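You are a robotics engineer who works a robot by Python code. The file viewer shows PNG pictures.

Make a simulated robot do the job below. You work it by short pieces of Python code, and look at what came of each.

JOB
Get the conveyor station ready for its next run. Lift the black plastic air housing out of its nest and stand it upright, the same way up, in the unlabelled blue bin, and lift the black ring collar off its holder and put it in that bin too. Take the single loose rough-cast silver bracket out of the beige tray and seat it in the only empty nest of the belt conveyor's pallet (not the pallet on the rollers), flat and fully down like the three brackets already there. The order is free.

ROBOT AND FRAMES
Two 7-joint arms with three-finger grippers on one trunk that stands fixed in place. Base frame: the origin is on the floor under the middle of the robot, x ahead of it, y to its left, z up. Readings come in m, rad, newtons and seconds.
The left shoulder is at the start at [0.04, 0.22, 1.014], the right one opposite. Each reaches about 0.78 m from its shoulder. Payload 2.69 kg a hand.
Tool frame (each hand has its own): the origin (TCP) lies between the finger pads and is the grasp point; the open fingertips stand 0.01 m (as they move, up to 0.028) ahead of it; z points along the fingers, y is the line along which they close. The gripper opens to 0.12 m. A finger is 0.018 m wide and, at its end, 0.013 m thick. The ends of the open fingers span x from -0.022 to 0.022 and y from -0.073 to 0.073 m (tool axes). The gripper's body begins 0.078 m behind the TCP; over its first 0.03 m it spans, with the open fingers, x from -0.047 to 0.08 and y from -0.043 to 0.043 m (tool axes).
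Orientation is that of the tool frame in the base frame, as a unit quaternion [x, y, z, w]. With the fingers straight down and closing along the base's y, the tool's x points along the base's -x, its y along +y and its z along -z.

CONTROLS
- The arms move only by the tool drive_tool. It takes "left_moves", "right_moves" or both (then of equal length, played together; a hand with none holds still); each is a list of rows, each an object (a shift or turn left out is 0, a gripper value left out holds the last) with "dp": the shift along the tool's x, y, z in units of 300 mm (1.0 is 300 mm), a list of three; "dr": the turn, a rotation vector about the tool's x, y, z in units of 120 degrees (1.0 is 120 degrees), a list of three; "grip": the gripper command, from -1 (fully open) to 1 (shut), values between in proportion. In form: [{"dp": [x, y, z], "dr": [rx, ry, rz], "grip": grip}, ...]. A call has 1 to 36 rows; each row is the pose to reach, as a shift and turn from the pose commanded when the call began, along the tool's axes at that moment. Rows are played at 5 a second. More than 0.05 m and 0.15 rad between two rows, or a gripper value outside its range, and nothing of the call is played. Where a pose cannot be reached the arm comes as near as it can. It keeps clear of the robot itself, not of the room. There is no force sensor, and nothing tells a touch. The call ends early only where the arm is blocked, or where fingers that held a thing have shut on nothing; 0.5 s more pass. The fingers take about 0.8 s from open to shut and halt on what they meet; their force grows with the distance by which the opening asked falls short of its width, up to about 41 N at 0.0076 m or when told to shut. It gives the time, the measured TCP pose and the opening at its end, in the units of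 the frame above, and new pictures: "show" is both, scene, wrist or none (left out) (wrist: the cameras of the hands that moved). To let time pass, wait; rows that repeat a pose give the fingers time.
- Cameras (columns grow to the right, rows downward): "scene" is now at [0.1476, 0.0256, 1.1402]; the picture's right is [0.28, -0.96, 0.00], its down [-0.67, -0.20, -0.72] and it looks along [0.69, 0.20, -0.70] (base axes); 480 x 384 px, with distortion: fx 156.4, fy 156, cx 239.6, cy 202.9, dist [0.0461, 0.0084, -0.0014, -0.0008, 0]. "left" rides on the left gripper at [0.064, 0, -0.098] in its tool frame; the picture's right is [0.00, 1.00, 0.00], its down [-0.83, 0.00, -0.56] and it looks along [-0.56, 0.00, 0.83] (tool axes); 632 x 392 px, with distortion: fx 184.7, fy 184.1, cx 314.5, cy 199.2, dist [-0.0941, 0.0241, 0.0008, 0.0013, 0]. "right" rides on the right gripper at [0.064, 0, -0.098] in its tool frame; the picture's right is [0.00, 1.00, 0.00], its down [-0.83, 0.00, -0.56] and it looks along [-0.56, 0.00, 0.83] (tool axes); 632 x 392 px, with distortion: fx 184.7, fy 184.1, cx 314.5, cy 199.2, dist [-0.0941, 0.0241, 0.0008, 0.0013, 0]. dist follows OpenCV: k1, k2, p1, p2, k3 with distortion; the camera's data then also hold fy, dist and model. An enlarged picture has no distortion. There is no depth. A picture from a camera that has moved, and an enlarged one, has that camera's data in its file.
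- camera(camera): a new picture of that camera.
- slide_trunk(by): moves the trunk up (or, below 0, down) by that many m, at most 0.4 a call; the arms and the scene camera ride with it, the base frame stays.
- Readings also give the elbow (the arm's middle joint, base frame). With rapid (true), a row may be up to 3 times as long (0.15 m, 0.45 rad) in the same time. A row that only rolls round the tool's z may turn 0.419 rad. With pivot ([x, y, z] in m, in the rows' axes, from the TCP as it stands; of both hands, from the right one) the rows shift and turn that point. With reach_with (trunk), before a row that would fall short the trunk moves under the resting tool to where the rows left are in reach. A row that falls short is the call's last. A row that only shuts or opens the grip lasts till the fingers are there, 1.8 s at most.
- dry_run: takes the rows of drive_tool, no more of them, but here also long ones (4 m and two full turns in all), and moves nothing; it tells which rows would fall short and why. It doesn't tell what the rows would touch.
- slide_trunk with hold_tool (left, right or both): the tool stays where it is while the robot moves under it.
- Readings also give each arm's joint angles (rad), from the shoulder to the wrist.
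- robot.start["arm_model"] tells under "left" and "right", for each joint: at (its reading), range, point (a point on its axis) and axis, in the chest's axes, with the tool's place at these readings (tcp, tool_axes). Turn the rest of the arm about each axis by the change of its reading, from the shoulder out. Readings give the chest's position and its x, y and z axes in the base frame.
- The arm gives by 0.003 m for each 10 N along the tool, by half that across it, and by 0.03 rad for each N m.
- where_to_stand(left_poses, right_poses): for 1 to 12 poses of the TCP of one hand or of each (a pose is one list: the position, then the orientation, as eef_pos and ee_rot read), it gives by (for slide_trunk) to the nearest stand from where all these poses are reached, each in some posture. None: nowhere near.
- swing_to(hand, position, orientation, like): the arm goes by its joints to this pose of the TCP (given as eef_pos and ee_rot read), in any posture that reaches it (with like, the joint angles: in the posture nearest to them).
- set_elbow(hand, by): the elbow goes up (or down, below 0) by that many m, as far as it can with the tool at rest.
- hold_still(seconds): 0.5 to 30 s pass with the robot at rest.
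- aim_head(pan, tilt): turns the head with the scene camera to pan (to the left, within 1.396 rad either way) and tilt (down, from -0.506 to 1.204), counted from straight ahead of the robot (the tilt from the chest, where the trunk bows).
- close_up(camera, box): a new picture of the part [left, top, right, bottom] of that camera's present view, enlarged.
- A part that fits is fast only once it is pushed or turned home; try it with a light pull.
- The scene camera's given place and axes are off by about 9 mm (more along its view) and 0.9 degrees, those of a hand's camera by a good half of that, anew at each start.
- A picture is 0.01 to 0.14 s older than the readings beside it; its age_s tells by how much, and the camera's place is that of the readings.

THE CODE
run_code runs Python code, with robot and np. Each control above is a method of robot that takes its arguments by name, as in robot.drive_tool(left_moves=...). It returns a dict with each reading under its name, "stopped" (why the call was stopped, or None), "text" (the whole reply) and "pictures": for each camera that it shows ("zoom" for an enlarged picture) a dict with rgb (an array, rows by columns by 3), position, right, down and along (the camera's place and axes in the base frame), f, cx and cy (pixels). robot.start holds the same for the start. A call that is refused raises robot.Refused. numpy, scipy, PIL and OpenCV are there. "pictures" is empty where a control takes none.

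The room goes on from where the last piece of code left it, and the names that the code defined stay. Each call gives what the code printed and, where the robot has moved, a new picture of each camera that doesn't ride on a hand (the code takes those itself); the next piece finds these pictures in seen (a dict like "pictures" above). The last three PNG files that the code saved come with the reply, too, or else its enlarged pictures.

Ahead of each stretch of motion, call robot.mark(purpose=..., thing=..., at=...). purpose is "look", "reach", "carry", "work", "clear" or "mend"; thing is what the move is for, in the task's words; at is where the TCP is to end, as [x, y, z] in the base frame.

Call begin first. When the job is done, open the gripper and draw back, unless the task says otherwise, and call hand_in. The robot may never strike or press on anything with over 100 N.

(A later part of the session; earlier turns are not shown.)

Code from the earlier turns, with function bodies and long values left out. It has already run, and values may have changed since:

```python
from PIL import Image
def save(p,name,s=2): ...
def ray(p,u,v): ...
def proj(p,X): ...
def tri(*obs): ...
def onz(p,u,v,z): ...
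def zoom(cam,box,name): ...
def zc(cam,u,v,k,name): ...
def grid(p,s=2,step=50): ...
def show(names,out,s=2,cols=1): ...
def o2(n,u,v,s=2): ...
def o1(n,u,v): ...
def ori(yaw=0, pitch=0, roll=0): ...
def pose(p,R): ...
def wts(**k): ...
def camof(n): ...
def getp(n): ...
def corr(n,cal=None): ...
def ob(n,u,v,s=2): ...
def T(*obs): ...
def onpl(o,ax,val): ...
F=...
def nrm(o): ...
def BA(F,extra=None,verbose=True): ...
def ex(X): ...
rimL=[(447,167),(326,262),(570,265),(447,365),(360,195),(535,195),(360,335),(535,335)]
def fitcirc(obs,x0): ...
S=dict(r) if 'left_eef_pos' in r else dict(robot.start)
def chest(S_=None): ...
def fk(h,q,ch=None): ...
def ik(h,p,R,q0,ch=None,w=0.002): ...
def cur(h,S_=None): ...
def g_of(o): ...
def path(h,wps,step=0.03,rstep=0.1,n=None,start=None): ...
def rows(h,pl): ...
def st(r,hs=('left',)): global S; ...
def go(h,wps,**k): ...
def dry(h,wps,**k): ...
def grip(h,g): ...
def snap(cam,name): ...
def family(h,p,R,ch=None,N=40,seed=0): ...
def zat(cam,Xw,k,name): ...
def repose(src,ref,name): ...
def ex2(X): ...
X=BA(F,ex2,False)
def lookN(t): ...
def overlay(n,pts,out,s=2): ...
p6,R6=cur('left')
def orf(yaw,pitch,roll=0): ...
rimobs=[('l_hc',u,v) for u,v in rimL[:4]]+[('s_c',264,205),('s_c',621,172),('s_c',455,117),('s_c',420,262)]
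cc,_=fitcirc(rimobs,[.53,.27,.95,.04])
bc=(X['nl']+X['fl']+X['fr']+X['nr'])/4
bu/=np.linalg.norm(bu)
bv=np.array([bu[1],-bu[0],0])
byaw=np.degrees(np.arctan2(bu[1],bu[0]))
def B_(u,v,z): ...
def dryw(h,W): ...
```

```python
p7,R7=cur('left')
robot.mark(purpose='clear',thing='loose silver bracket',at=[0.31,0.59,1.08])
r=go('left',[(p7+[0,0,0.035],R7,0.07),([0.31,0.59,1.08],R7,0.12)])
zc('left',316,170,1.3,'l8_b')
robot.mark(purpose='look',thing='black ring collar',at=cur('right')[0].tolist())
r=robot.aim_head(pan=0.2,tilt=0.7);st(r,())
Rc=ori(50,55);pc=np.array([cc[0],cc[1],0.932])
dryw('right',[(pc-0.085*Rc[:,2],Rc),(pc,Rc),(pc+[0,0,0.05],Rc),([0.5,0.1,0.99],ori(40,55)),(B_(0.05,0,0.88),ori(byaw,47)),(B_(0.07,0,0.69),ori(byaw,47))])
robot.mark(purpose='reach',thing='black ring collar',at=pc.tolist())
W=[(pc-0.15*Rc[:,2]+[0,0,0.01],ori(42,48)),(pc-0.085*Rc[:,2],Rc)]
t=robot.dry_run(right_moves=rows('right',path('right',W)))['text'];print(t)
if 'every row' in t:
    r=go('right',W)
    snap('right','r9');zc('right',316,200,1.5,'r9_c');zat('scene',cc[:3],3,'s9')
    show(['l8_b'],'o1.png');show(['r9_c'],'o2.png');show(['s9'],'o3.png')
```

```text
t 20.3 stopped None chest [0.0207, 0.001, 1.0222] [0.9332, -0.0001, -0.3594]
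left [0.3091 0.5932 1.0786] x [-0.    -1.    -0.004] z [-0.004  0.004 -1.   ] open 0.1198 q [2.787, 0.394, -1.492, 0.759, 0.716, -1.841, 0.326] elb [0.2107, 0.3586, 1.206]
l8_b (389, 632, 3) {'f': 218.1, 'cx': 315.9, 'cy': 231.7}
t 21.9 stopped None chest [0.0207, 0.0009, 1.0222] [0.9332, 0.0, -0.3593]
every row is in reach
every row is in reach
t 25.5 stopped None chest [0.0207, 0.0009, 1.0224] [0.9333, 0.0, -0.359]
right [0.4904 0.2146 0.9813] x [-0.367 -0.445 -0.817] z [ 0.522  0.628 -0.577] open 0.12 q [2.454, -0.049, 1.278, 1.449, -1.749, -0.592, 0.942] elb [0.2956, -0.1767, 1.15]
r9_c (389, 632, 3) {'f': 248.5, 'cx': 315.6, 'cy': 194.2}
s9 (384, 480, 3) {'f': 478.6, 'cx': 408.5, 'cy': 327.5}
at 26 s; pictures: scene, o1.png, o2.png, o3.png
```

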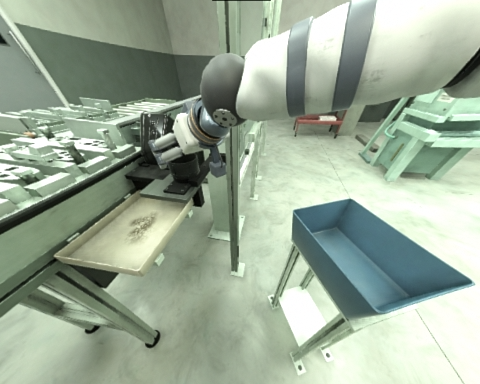

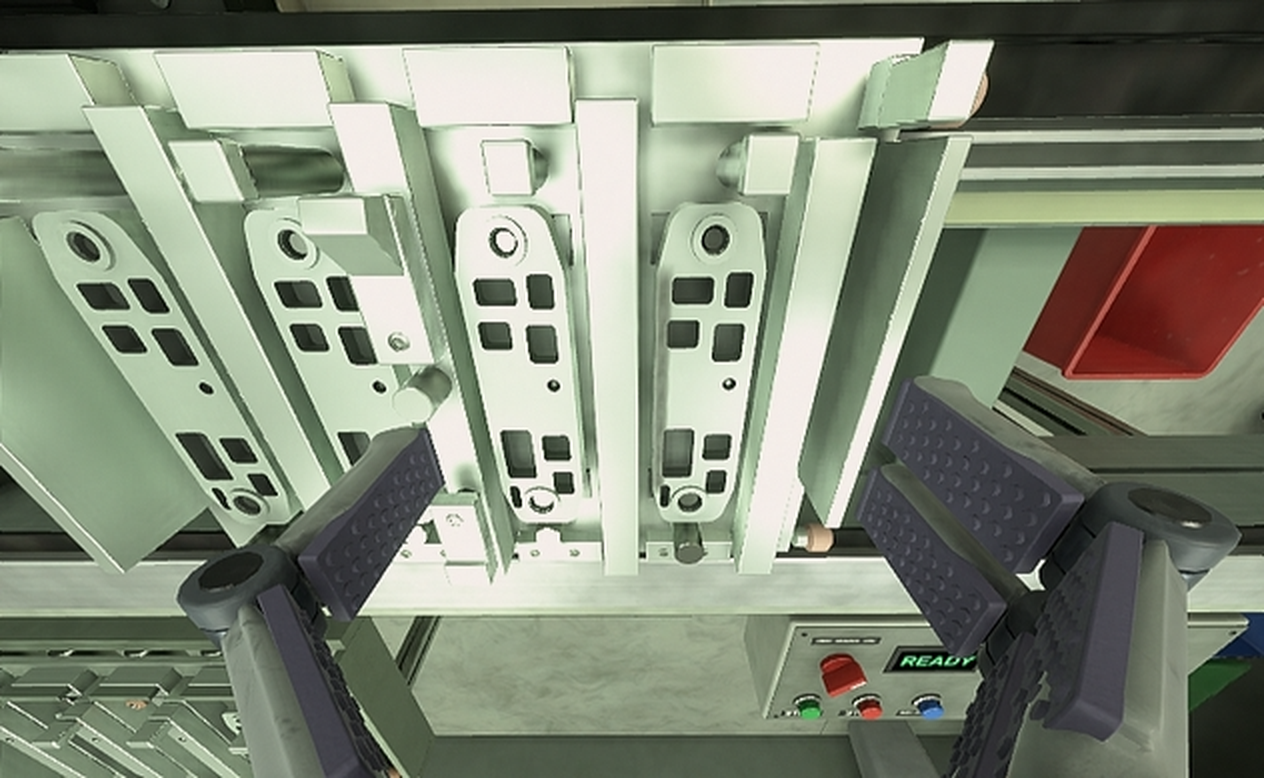

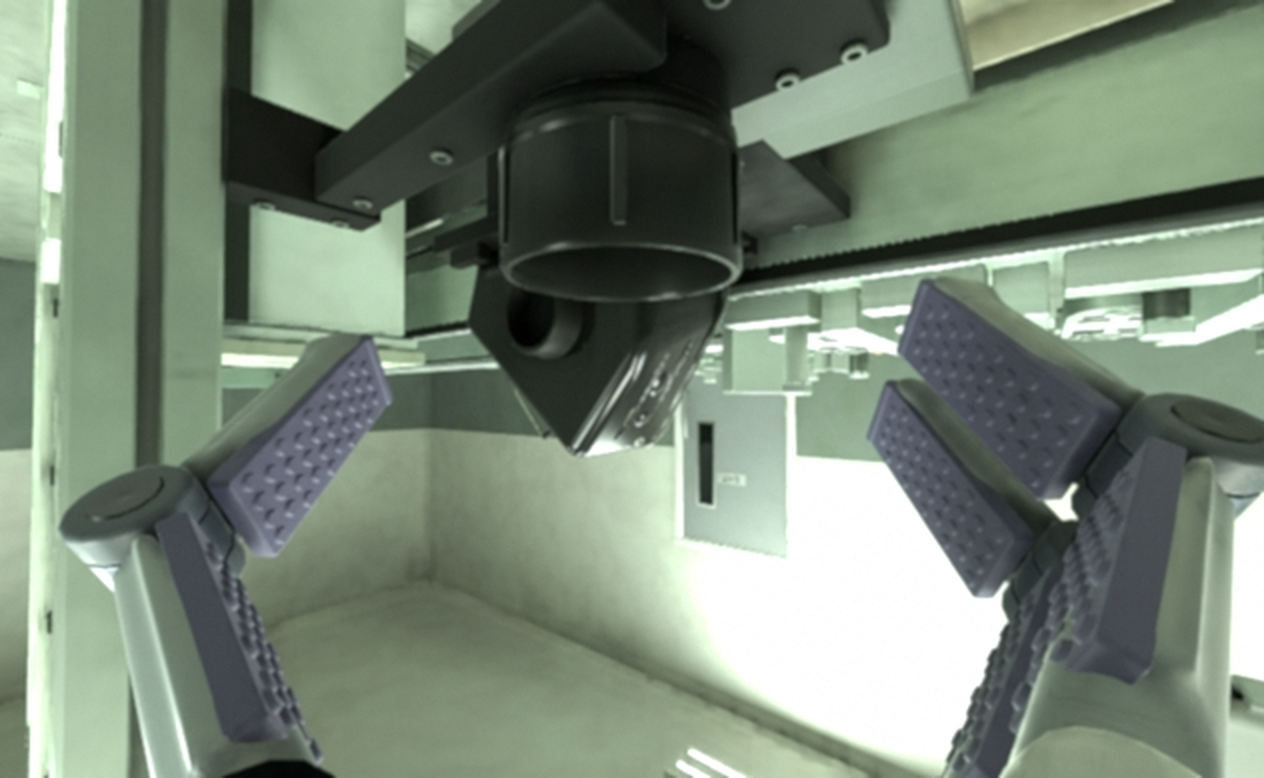

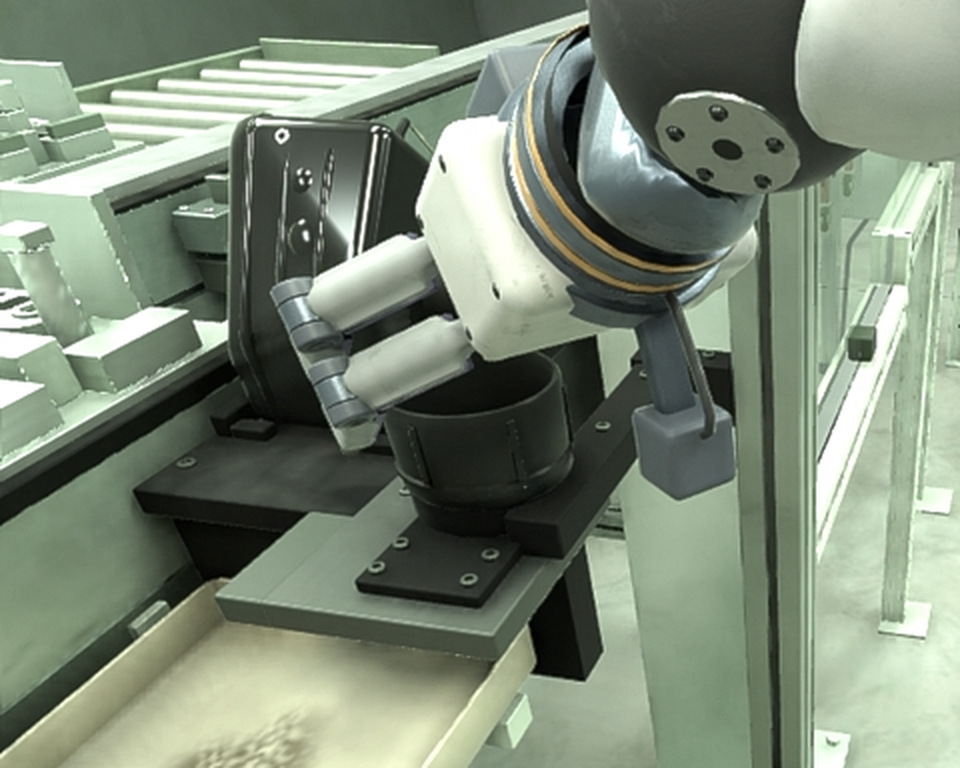

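```python
for k,uv in dict(scrB=(788,80),scrD=(853,54),scrE=(362,204),scrG=(264,206),scrF=(341,224),wash=(640,441)).items():F[k]+=[('r9_c',*uv)]
X=BA(F,ex2,False)
for k in['scrB','scrD','scrE','scrG','wash','nl','fl','fr','nr','bnr','bfr','tabc','plc','scrH']:print(k,X[k].round(4),T(*F[k])[1])
cc,e=fitcirc(rimobs+[('r9_c',501,268),('r9_c',742,268),('r9_c',620,243)],[.53,.27,.95,.04]);print(cc,e)
p9,R9=cur('right');print('in tool',R9.T@(np.array([cc[0],cc[1],.932])-p9))
for nm,u,v,rad in [('band top',620,108,.043),('band bot',620,92,.042),('bot',615,78,.037),('holder base',690,45,.033)]:
    a,d=ray(*ob('r9_c',u,v));ts=np.linspace(.05,.3,3000);q=a+np.outer(ts,d);i=np.argmax(np.hypot(*(q[:,:2]-cc[:2]).T)<rad);print(nm,q[i].round(4))
def showg(n,out,flip=False):
    im=(255*(grid(getp(n),2)/255.)**0.55).astype(np.uint8);Image.fromarray(im).save(out)
zat('right',[0.68,0.38,0.945],5,'r9_h');zat('right',[cc[0],cc[1],0.905],4,'r9_cc');showg('r9_h','o1.png');showg('r9_cc','o2.png')
```

```text
scene [-0.0005  0.0165  0.0063  0.0047  0.0066 -0.0058] [0.001  0.0012 0.0007 0.0021 0.002  0.0009]
left [-0.0049 -0.0052  0.0066 -0.002  -0.0098  0.0012] [0.0006 0.0007 0.0008 0.0008 0.0011 0.0014]
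right [ 0.0027 -0.003   0.0061 -0.0054 -0.0017  0.0045] [0.0008 0.0013 0.0006 0.0019 0.0017 0.0011]
scrB [0.4837 0.2871 0.8779] [0.0002, 0.0, 0.0001, 0.0003]
scrD [0.4631 0.2873 0.8781] [0.0001, 0.0002, 0.0001, 0.0002]
scrE [0.6623 0.226  0.8925] [0.0002, 0.0001, 0.0003, 0.0003, 0.0004]
scrG [0.6939 0.1961 0.8947] [0.0001, 0.0004, 0.0003, 0.0004]
wash [0.6431 0.4071 1.0141] [0.0003, 0.0003, 0.0003, 0.0008]
nl [ 0.3031 -0.2224  0.7769] [0.0006, 0.0006, 0.0007]
fl [ 0.5608 -0.0838  0.777 ] [0.0009, 0.001, 0.0005]
fr [ 0.6671 -0.2851  0.7769] [0.001, 0.0004, 0.0009]
nr [ 0.4099 -0.4229  0.7769] [0.0024, 0.0024]
bnr [ 0.4206 -0.3962  0.6514] [0.0011, 0.0008, 0.0006]
bfr [ 0.6401 -0.2787  0.6516] [0.0029, 0.0026, 0.0013]
tabc [ 0.3077 -0.2358  0.639 ] [0.0005, 0.0003, 0.0004]
plc [0.4397 0.3582 0.867 ] [0.0003, 0.0006, 0.0007]
scrH [0.5437 0.4536 0.8694] [0.0001, 0.0001]
[0.5364 0.2648 0.9393 0.0416] [-0.0006 -0.0004  0.0005 -0.0002 -0.0008  0.0006 -0.0004  0.001   0.0006
  0.001  -0.0012]
in tool [ 0.00106247 -0.00325584  0.08399286]
band top [0.5087 0.2319 0.9027]
band bot [0.5094 0.2327 0.8976]
bot [0.5138 0.2355 0.8904]
holder base [0.5039 0.2596 0.872 ]
r9_h (389, 632, 3) {'f': 890.2, 'cx': 420.1, 'cy': 274.4}
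r9_cc (389, 632, 3) {'f': 677.2, 'cx': 330.5, 'cy': 484.4}
at 26 s; pictures: r9_cc.png, o1.png, o2.png
```

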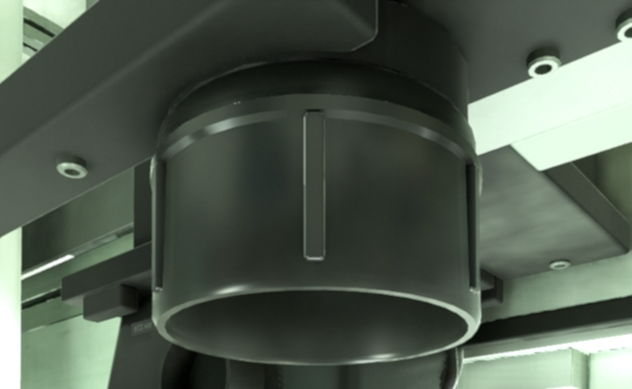

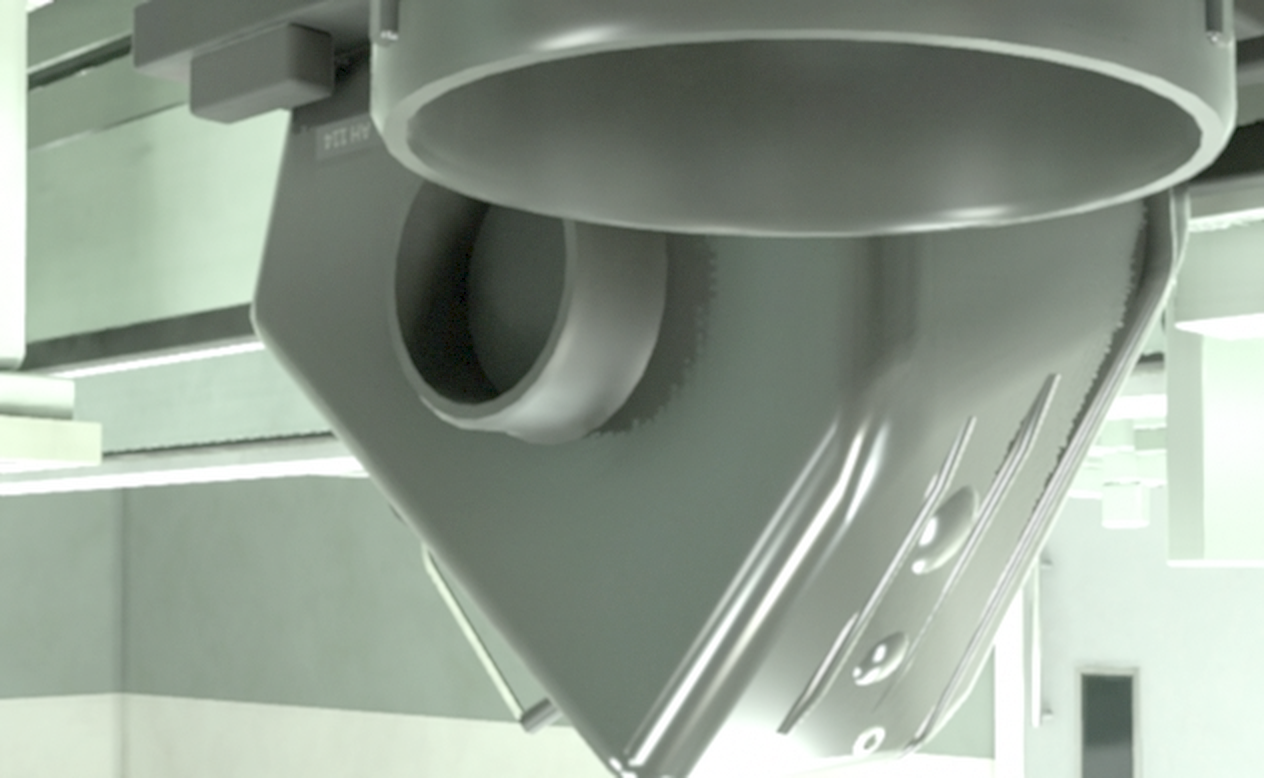

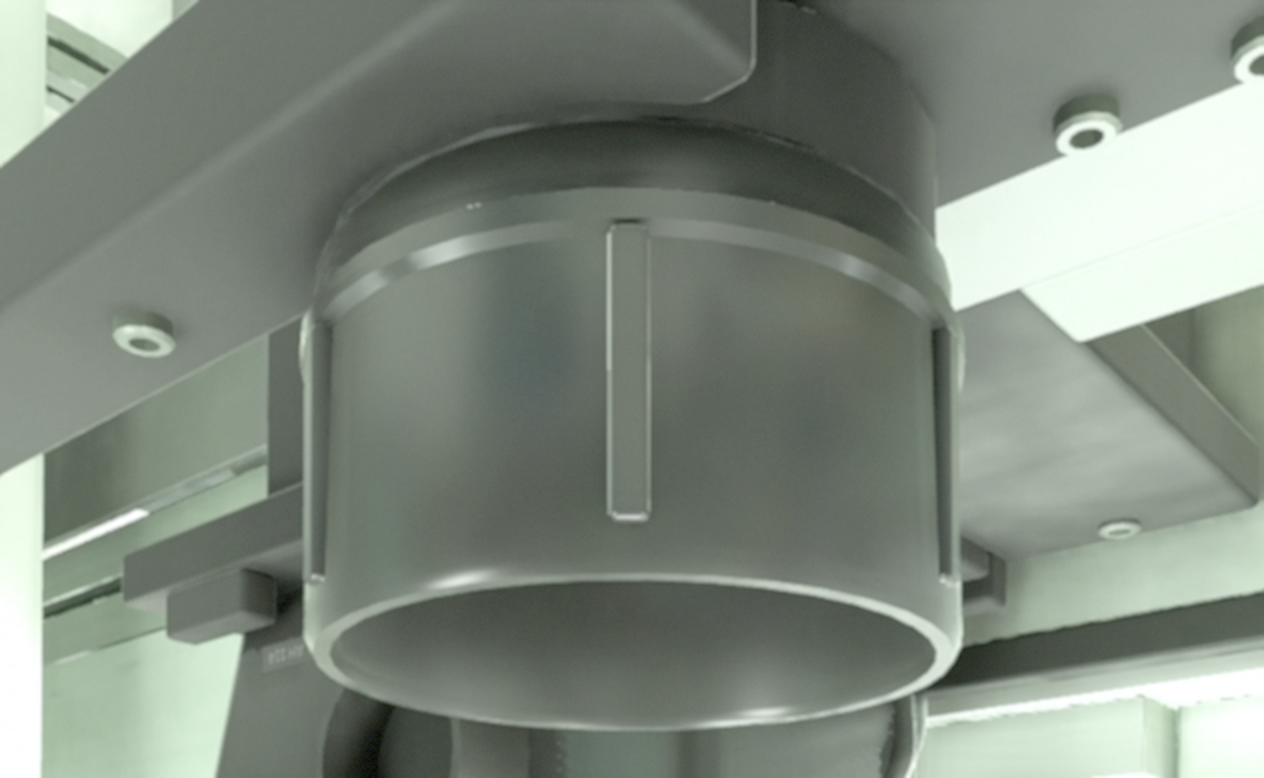

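```python
pc=np.array([cc[0],cc[1],0.922])+0.002*np.array([np.cos(.87),np.sin(.87),0])
robot.mark(purpose='reach',thing='black ring collar',at=pc.tolist())
r=go('right',[(pc-0.045*Rc[:,2],Rc),(pc,Rc,0.108)],step=0.02)
r=grip('right',1)
S10=dict(S);zc('right',316,200,1.3,'r10_c')
if 0.075<S['right_opening']<0.092:
    p,R=cur('right')
    robot.mark(purpose='carry',thing='black ring collar',at=B_(0.07,0,0.685).tolist())
    r=go('right',[(p+[0,0,0.05],R)],step=0.015)
zc('right',316,200,1.3,'r11_c');zat('scene',cc[:3],3,'s11')
showg('r10_c','o1.png');showg('r11_c','o2.png');show(['s11'],'o3.png')
```

```text
t 27.3 stopped None chest [0.0207, 0.0009, 1.0224] [0.9333, 0.0, -0.359]
right [0.5386 0.2651 0.9222] x [-0.365 -0.438 -0.822] z [ 0.53   0.628 -0.57 ] open 0.1075 q [2.243, -0.284, 1.218, 1.018, -1.663, -0.508, 0.71] elb [0.303, -0.1124, 1.0886]
t 28.6 stopped None chest [0.0205, 0.0008, 1.0224] [0.9334, 0.0, -0.3587]
right [0.5383 0.2651 0.9225] x [-0.365 -0.437 -0.822] z [ 0.531  0.627 -0.57 ] open 0.0834 q [2.244, -0.284, 1.218, 1.019, -1.667, -0.506, 0.714] elb [0.303, -0.1124, 1.0886]
r10_c (389, 632, 3) {'f': 218.1, 'cx': 315.9, 'cy': 194.4}
t 30.2 stopped None chest [0.0205, 0.0009, 1.0226] [0.9336, 0.0, -0.3582]
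right [0.5387 0.2642 0.9725] x [-0.365 -0.438 -0.822] z [ 0.53   0.628 -0.57 ] open 0.0834 q [2.29, -0.278, 1.333, 0.963, -1.56, -0.613, 0.564] elb [0.2974, -0.1136, 1.103]
r11_c (389, 632, 3) {'f': 218.1, 'cx': 315.9, 'cy': 194.4}
s11 (384, 480, 3) {'f': 479.0, 'cx': 408.9, 'cy': 327.2}
at 30 s; pictures: scene, o1.png, o2.png, o3.png
```

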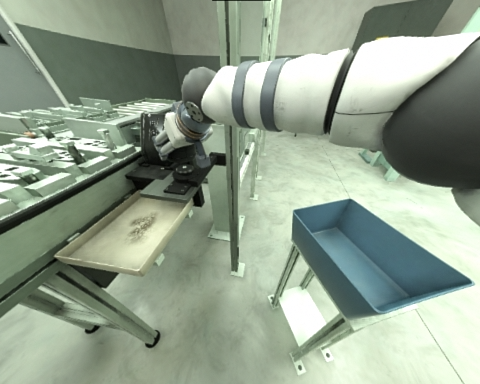

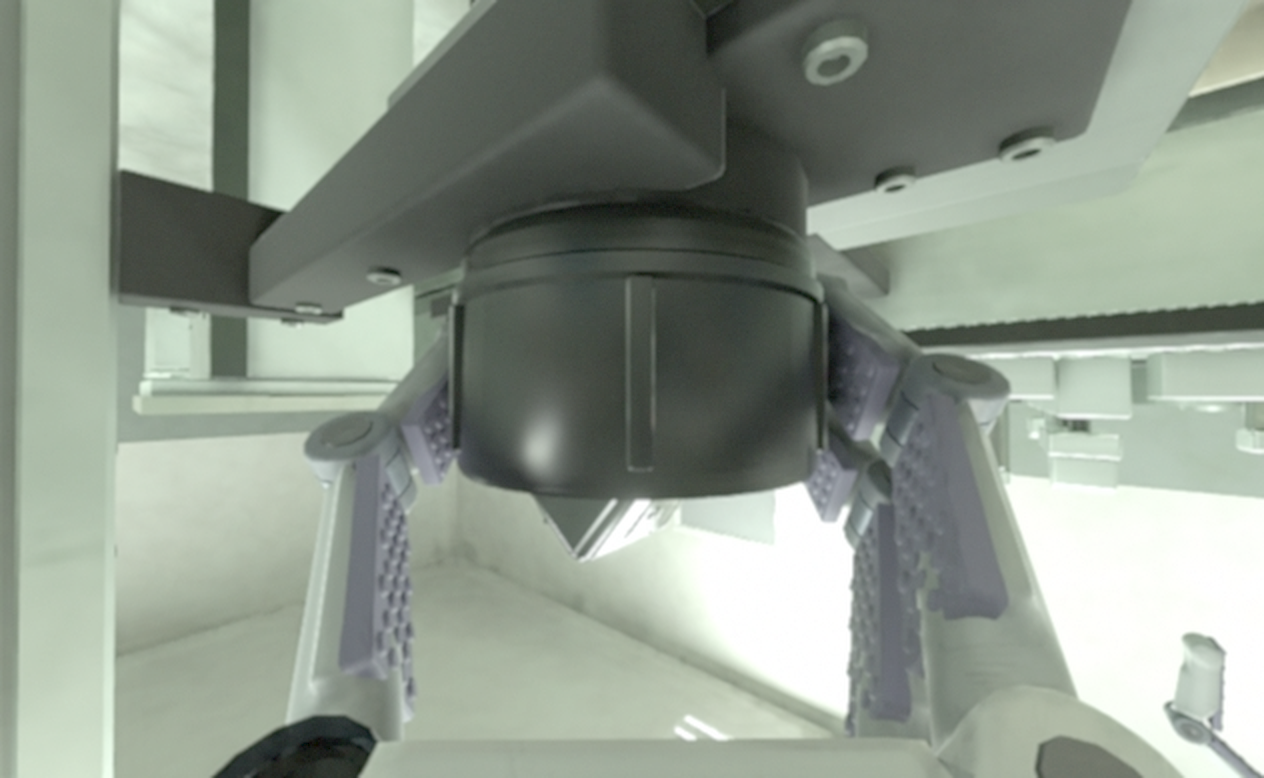

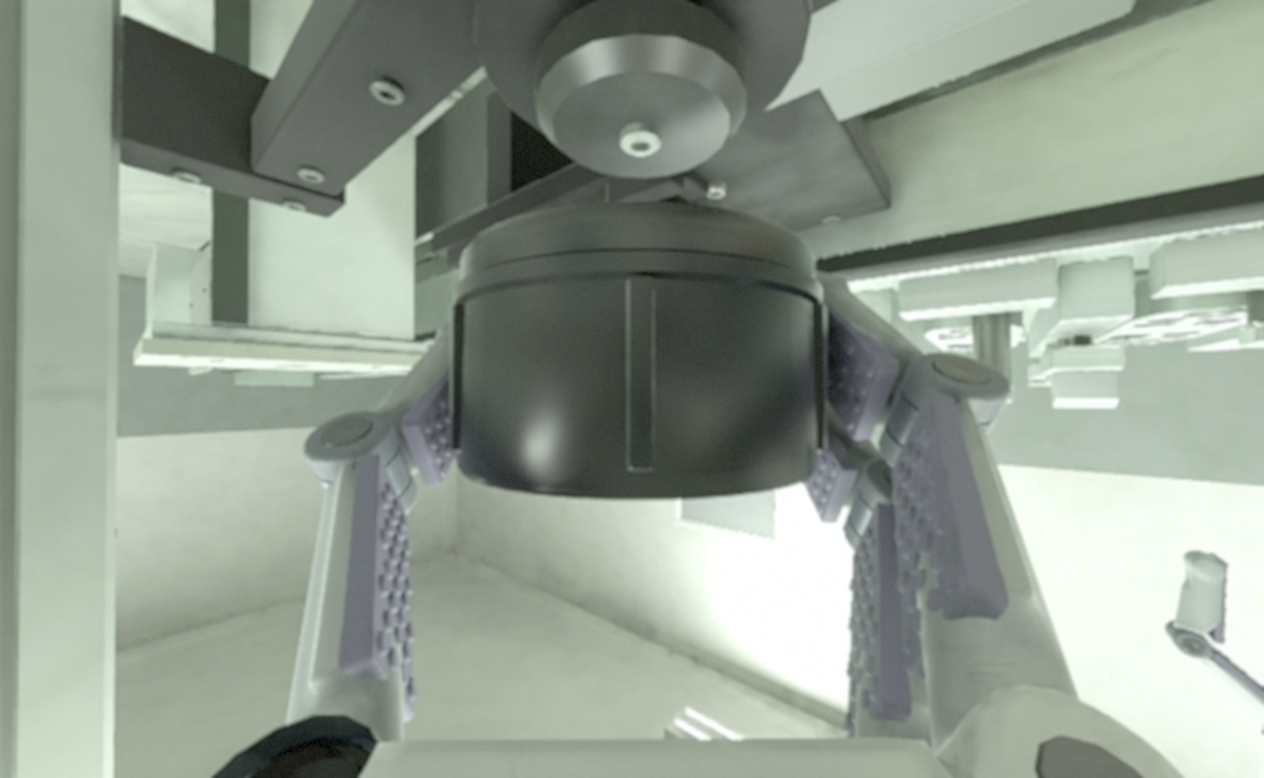

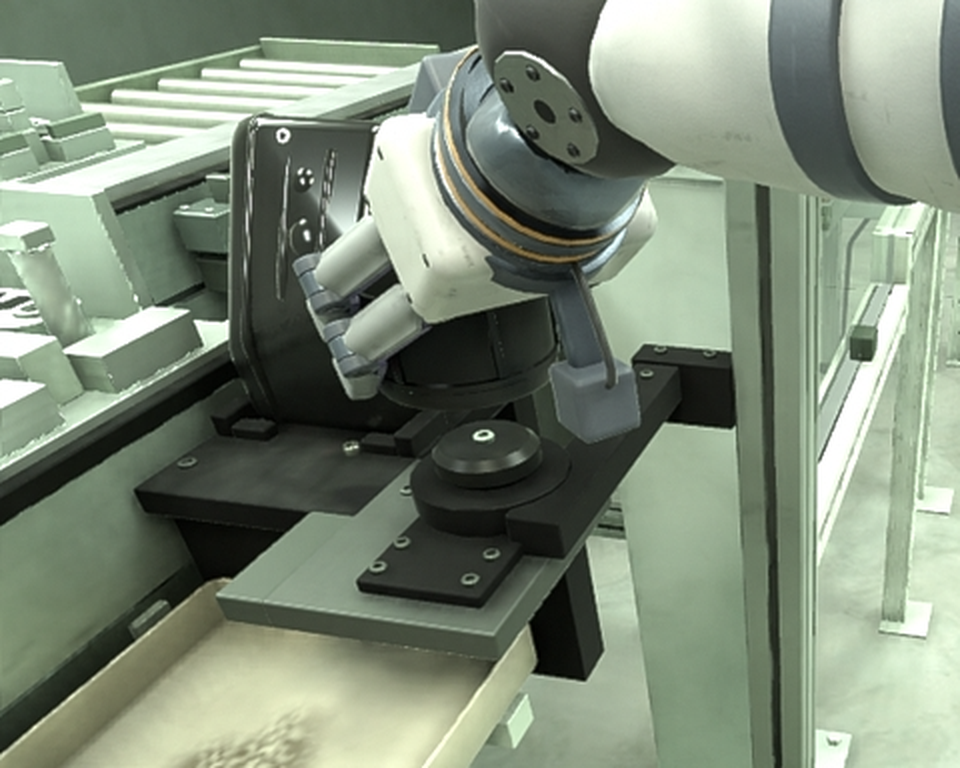

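```python
bc=(X['nl']+X['fl']+X['fr']+X['nr'])/4;bu=X['fl']-X['nl']+X['fr']-X['nr'];bu[2]=0;bu/=np.linalg.norm(bu);bv=np.array([bu[1],-bu[0],0]);byaw=np.degrees(np.arctan2(bu[1],bu[0]));print(bc,byaw)
Rb=ori(byaw,49)
robot.mark(purpose='carry',thing='black ring collar',at=B_(0.075,0,0.683).tolist())
W=[([0.515,0.15,0.975],ori(46,55)),([0.52,-0.08,0.93],ori(35,52)),(B_(0.072,0,0.85),Rb),(B_(0.075,0,0.715),Rb)]
t=robot.dry_run(right_moves=rows('right',path('right',W)))['text'];print(t)
if 'every row' in t:
    r=go('right',W)
    zc('right',316,200,1.1,'r12_c');zat('scene',B_(0,0,0.74),2.2,'s12');zat('scene',[0.68,0.39,0.93],5,'s12_h')
    showg('r12_c','o1.png');show(['s12'],'o2.png');showg('s12_h','o3.png')
```

```text
[ 0.48520912 -0.25353854  0.77692587] 28.241540661924596
every row is in reach
t 35.4 stopped None chest [0.022, -0.0002, 1.0212] [0.9323, 0.0, -0.3618]
right [ 0.55   -0.2155  0.7095] x [-0.585 -0.303 -0.752] z [ 0.663  0.357 -0.659] open 0.0834 q [1.906, 0.96, 1.059, 1.745, -2.552, -0.33, 1.059] elb [0.2268, -0.4427, 0.9959]
r12_c (389, 632, 3) {'f': 186.2, 'cx': 316.4, 'cy': 194.2}
s12 (384, 480, 3) {'f': 351.4, 'cx': 6.3, 'cy': 100.1}
s12_h (384, 480, 3) {'f': 795.2, 'cx': 589.9, 'cy': 504.9}
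at 35 s; pictures: scene, o1.png, o2.png, o3.png
```

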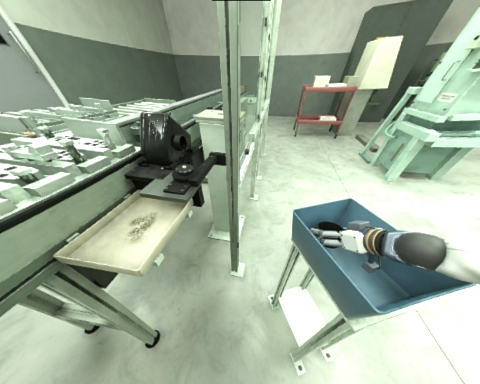

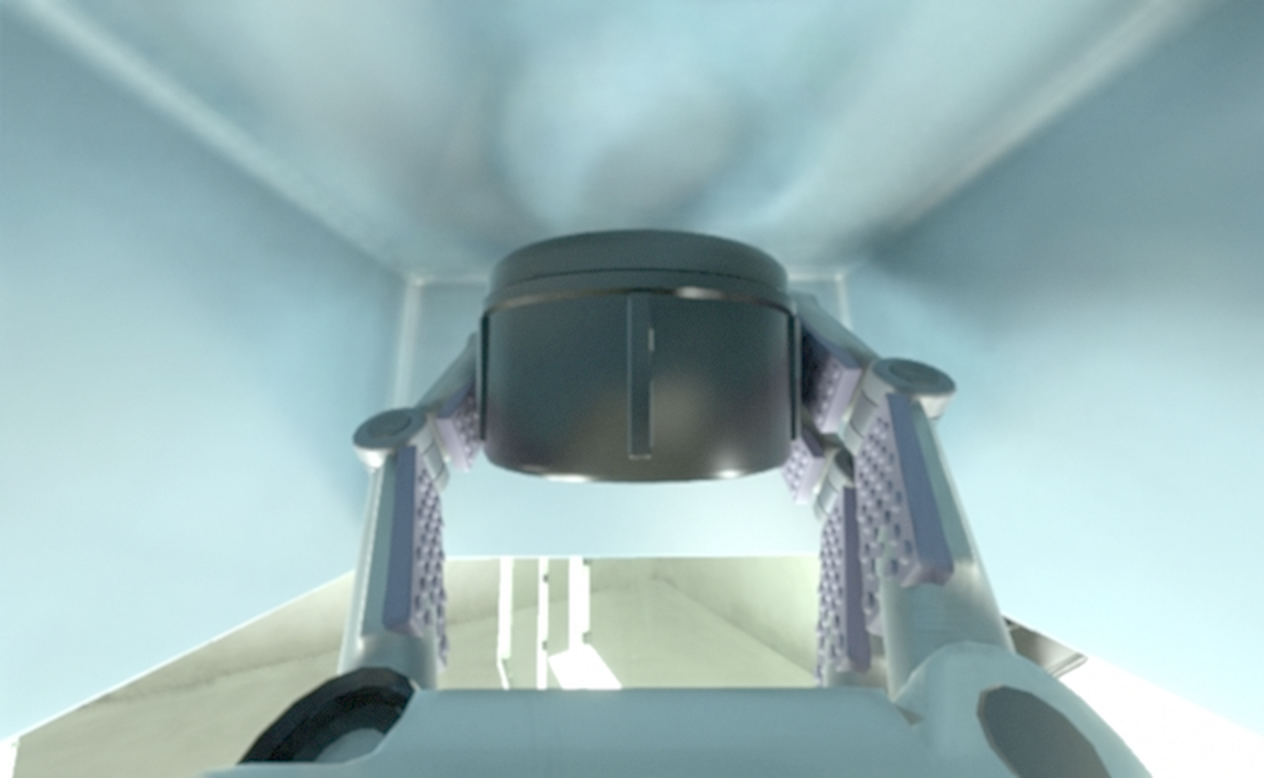

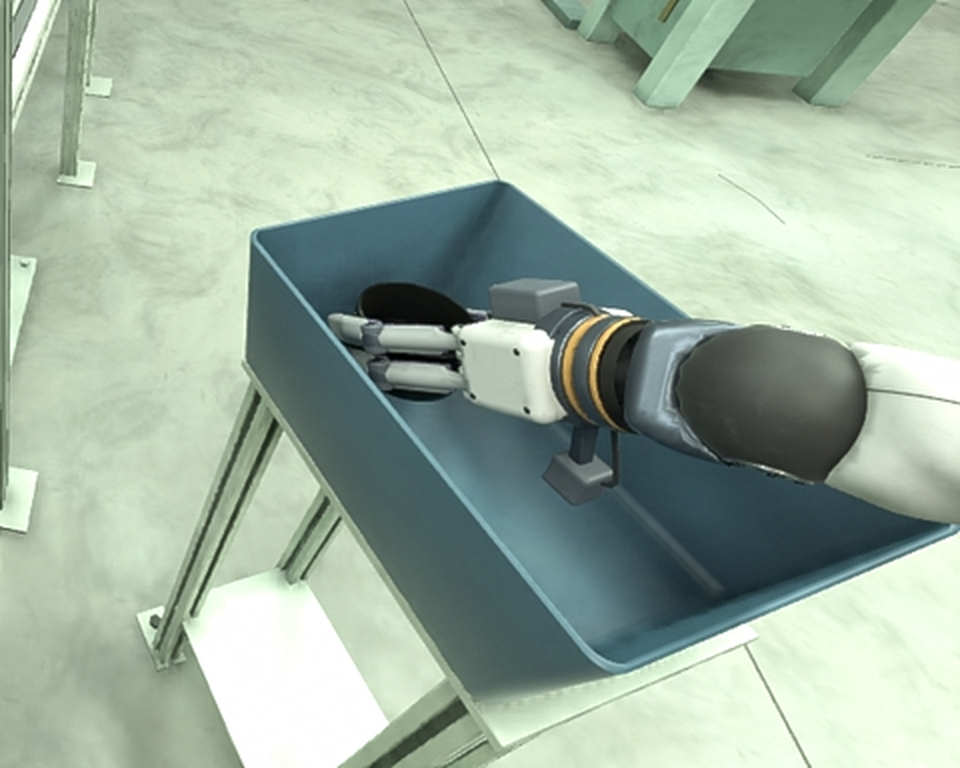

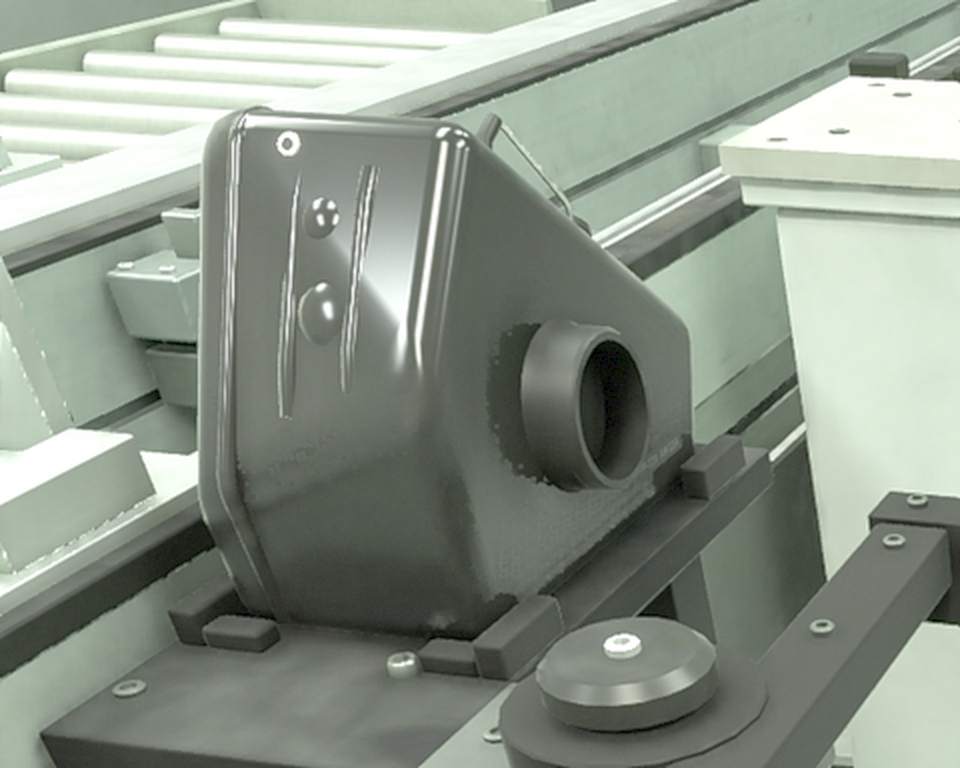

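```python
def UV(q): return np.array([(q-bc)@bu,(q-bc)@bv,q[2]]).round(4)
q,e=T(*F['bfr'],('r12_c',412,280));print(UV(q),e)
print(UV(X['bnr']),[UV(X[k]) for k in('nl','fl','fr','nr')])
for u,v in [(412,280),(843,275),(130,80),(1100,60)]:print(UV(onpl(('r12_c',u,v),2,q[2])))
for u,v in [(350,573),(30,730),(1100,665),(600,557)]:print('rim',UV(onpl(('r12_c',u,v),2,0.777)))
print('table',UV(T(('s12',500,752),('l_bin',648,39),('r_bin',690,80))[0]))
for nm,a,b in [('farsh',('s12_h',691,335),('r9_h',252,318)),('farlow',('s12_h',693,440),('r9_h',287,130)),('top',('s12_h',455,124),('r9_h',640,778)),('spout',('s12_h',615,413),('r9_h',481,275))]:
    print(nm,*T(a,b),onpl(a,1,0.35),onpl(b,1,0.35))
print('bot',onpl(('s12_h',290,626),2,0.866),onpl(('s12_h',420,638),2,0.866),onpl(('s12_h',560,575),2,0.866),onpl(('s12_h',660,495),2,0.866),'knee',onpl(('s12_h',199,505),1,0.446))
print('sil',onpl(('l_hc',695,675),2,1.013),onpl(('l_hc',974,675),2,1.013),onpl(('l_hc',677,345),0,0.595),onpl(('l_hc',935,345),0,0.595))
```

```text
[0.1238 0.0937 0.6531] [0.003, 0.0025, 0.0014, 0.0003]
[-0.1244  0.0951  0.6514] [array([-0.1457, -0.1136,  0.7769]), array([ 0.1469, -0.1138,  0.777 ]), array([0.1453, 0.1138, 0.7769]), array([-0.1465,  0.1136,  0.7769])]
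[0.123  0.0932 0.6531]
[ 0.1225 -0.0973  0.6531]
[0.0295 0.0923 0.6531]
[ 0.028  -0.0933  0.6531]
rim [0.1253 0.1118 0.777 ]
rim [0.0436 0.1105 0.777 ]
rim [ 0.0613 -0.114   0.777 ]
rim [0.1432 0.0114 0.777 ]
table [-0.1486 -0.0993  0.6368]
farsh [0.7595 0.3415 0.9263] [0.0003, 0.0003] [0.7751 0.35   0.9209] [0.7737 0.35   0.9241]
farlow [0.7541 0.3462 0.8857] [0.0004, 0.0004] [0.7603 0.35   0.8828] [0.7605 0.35   0.8841]
top [0.6571 0.3567 1.0191] [0.001, 0.001] [0.6486 0.35   1.0216] [0.6489 0.35   1.0174]
spout [0.6615 0.3243 0.93  ] [0.0002, 0.0002] [0.7044 0.35   0.9132] [0.6938 0.35   0.9232]
bot [0.6007 0.435  0.866 ] [0.6023 0.3846 0.866 ] [0.6606 0.3617 0.866 ] [0.7408 0.3592 0.866 ] knee [0.5934 0.446  0.9127]
sil [0.6561 0.3489 1.013 ] [0.6565 0.4453 1.013 ] [0.595  0.3467 0.9066] [0.595  0.4479 0.9076]
at 35 s; pictures: none, as the robot has not moved
```

```python
p,R=cur('right');print(UV(p))
tg=B_(0.075,0,0.682)
r=go('right',[(tg,R)],n=5)
zc('right',316,200,1.1,'r13_c')
robot.mark(purpose='clear',thing='black ring collar',at=[0.36,-0.50,0.95])
r=grip('right',g_of(0.108))
zc('right',316,200,1.1,'r14_c');zat('scene',B_(0,0,0.74),2.2,'s14')
showg('r13_c','o1.png');showg('r14_c','o2.png');show(['s14'],'o3.png')
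W=[(B_(0.06,0,0.76),Rb),(B_(0.02,0.02,0.88),Rb),([0.36,-0.50,0.95],ori(0,40))]
dry('right',W)
```

```text
[ 0.0751 -0.0029  0.7095]
t 36.9 stopped None chest [0.0215, -0.0007, 1.0235] [0.9339, 0.0001, -0.3575]
right [ 0.5513 -0.2191  0.6851] x [-0.587 -0.304 -0.75 ] z [ 0.662  0.354 -0.661] open 0.0834 q [1.763, 0.949, 1.164, 1.677, -2.578, -0.311, 1.014] elb [0.2221, -0.4418, 0.9719]
r13_c (389, 632, 3) {'f': 186.2, 'cx': 316.4, 'cy': 194.2}
t 37.7 stopped None chest [0.0216, -0.0006, 1.0233] [0.9337, 0.0, -0.358]
right [ 0.5512 -0.2191  0.6848] x [-0.587 -0.304 -0.75 ] z [ 0.662  0.354 -0.661] open 0.1074 q [1.761, 0.951, 1.166, 1.677, -2.58, -0.311, 1.014] elb [0.2221, -0.4418, 0.9719]
r14_c (389, 632, 3) {'f': 186.2, 'cx': 316.4, 'cy': 194.2}
s14 (384, 480, 3) {'f': 351.3, 'cx': 7.0, 'cy': 100.0}
19 every row is in reach
at 38 s; pictures: scene, o1.png, o2.png, o3.png
```

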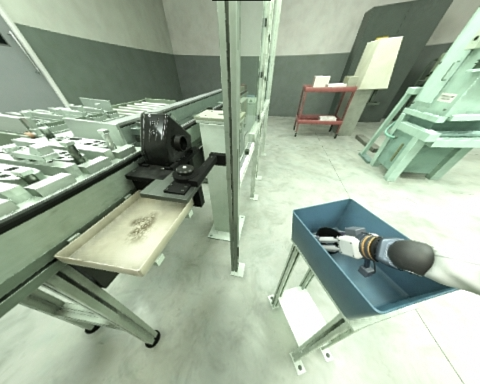

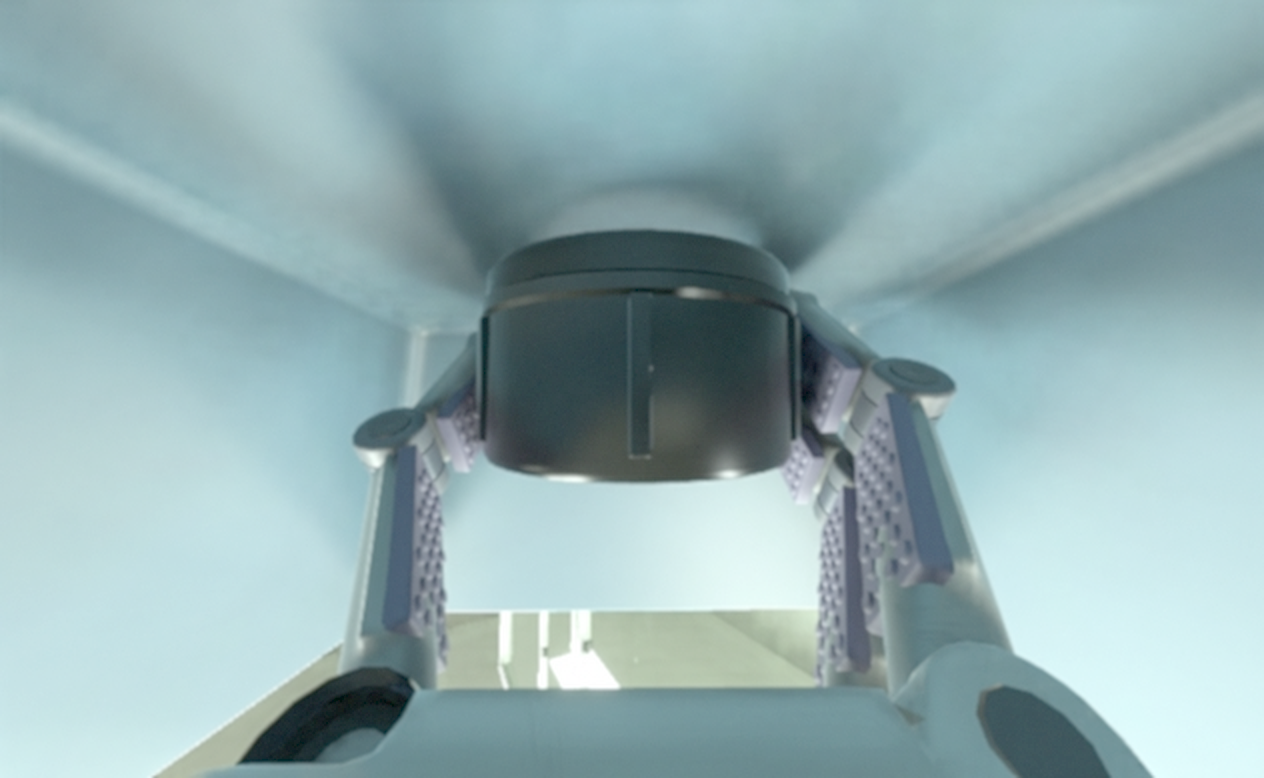

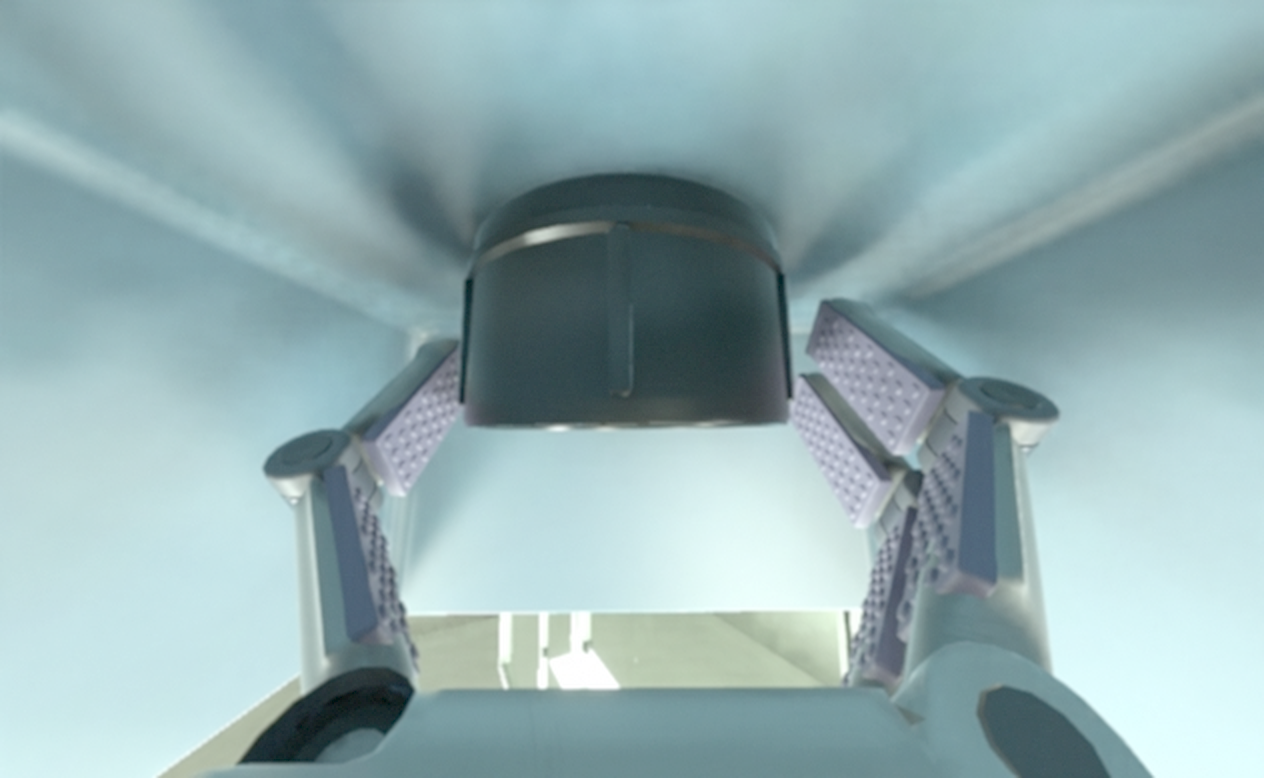

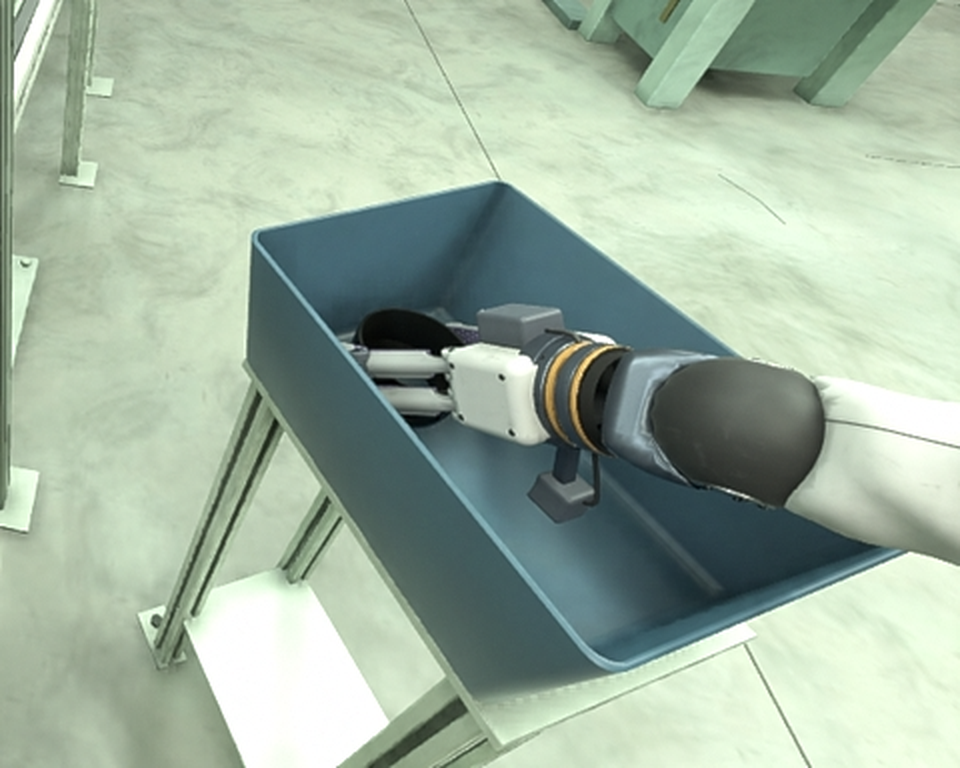

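```python
r=go('right',W)
zat('scene',B_(0.06,0,0.70),5,'s15');showg('s15','o1.png')
Rh=orf(0,43);ph=np.array([0.668,0.397,0.978]);pre=ph-0.115*Rh[:,2]
print(pre)
q0=np.array(S['left_joint angles'])
for like in ([2.75,0.88,0.95,1.21,1.83,1.06,0.25],[2.9,0.6,0.3,1.21,2.6,0.8,0.0]):
    q1,e=ik('left',pre,Rh,np.array(like));print(q1.round(2),e)
    for t in np.linspace(0,1,9):
        a,b,pts,_=fk('left',q0+(q1-q0)*t);print(a.round(3),b[:,2].round(2),pts[3].round(2),pts[5].round(2))
```

```text
t 42.0 stopped None chest [0.0206, 0.0008, 1.0213] [0.9321, 0.0, -0.3623]
right [ 0.3584 -0.5002  0.9506] x [-0.763 -0.002 -0.646] z [ 0.646  0.005 -0.763] open 0.1074 q [2.608, 1.897, 1.48, 2.012, -1.607, -1.45, 0.113] elb [-0.0111, -0.5036, 0.9711]
s15 (384, 480, 3) {'f': 789.4, 'cx': -216.3, 'cy': 18.4}
[0.58957019 0.397      1.06210568]
[2.79 0.91 0.95 1.27 1.81 1.07 0.28] 3.9395249894350895e-06
[0.309 0.593 1.079] [-0. -0. -1.] [0.21 0.36 1.2 ] [0.31 0.59 1.3 ]
[0.412 0.611 1.027] [ 0.36 -0.01 -0.93] [0.21 0.37 1.19] [0.33 0.61 1.23]
[0.511 0.606 1.01 ] [ 0.68 -0.03 -0.73] [0.21 0.39 1.18] [0.36 0.61 1.17]
[0.587 0.596 1.018] [ 0.87  0.03 -0.49] [0.21 0.4  1.17] [0.39 0.59 1.13]
[0.633 0.586 1.031] [ 0.94  0.15 -0.32] [0.21 0.4  1.17] [0.43 0.55 1.1 ]
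[0.653 0.569 1.035] [ 0.91  0.28 -0.3 ] [0.21 0.41 1.16] [0.45 0.51 1.1 ]
[0.654 0.531 1.032] [ 0.86  0.31 -0.41] [0.2  0.42 1.16] [0.47 0.46 1.12]
[0.635 0.47  1.037] [ 0.78  0.21 -0.59] [0.19 0.43 1.15] [0.46 0.42 1.17]
[0.59  0.397 1.062] [ 0.68 -0.   -0.73] [0.18 0.44 1.15] [0.44 0.4  1.22]
[2.97 0.78 0.57 1.27 2.1  0.9  0.2 ] 6.077277268713803e-05
[0.309 0.593 1.079] [-0. -0. -1.] [0.21 0.36 1.2 ] [0.31 0.59 1.3 ]
[0.409 0.611 1.045] [ 0.39  0.   -0.92] [0.21 0.37 1.2 ] [0.32 0.61 1.25]
[0.502 0.611 1.047] [ 0.71 -0.   -0.7 ] [0.21 0.38 1.19] [0.35 0.61 1.2 ]
[0.571 0.61  1.069] [ 0.9   0.06 -0.43] [0.2  0.39 1.19] [0.37 0.6  1.16]
[0.61  0.611 1.088] [ 0.95  0.19 -0.25] [0.2  0.39 1.19] [0.4  0.57 1.14]
[0.629 0.601 1.087] [ 0.92  0.33 -0.23] [0.19 0.4  1.19] [0.43 0.53 1.14]
[0.634 0.564 1.071] [ 0.86  0.36 -0.36] [0.19 0.4  1.19] [0.44 0.48 1.15]
[0.624 0.493 1.057] [ 0.79  0.25 -0.56] [0.18 0.41 1.19] [0.45 0.44 1.18]
[0.59  0.397 1.062] [ 0.68 -0.   -0.73] [0.17 0.42 1.19] [0.44 0.4  1.22]
at 42 s; pictures: scene, s15.png, o1.png
```

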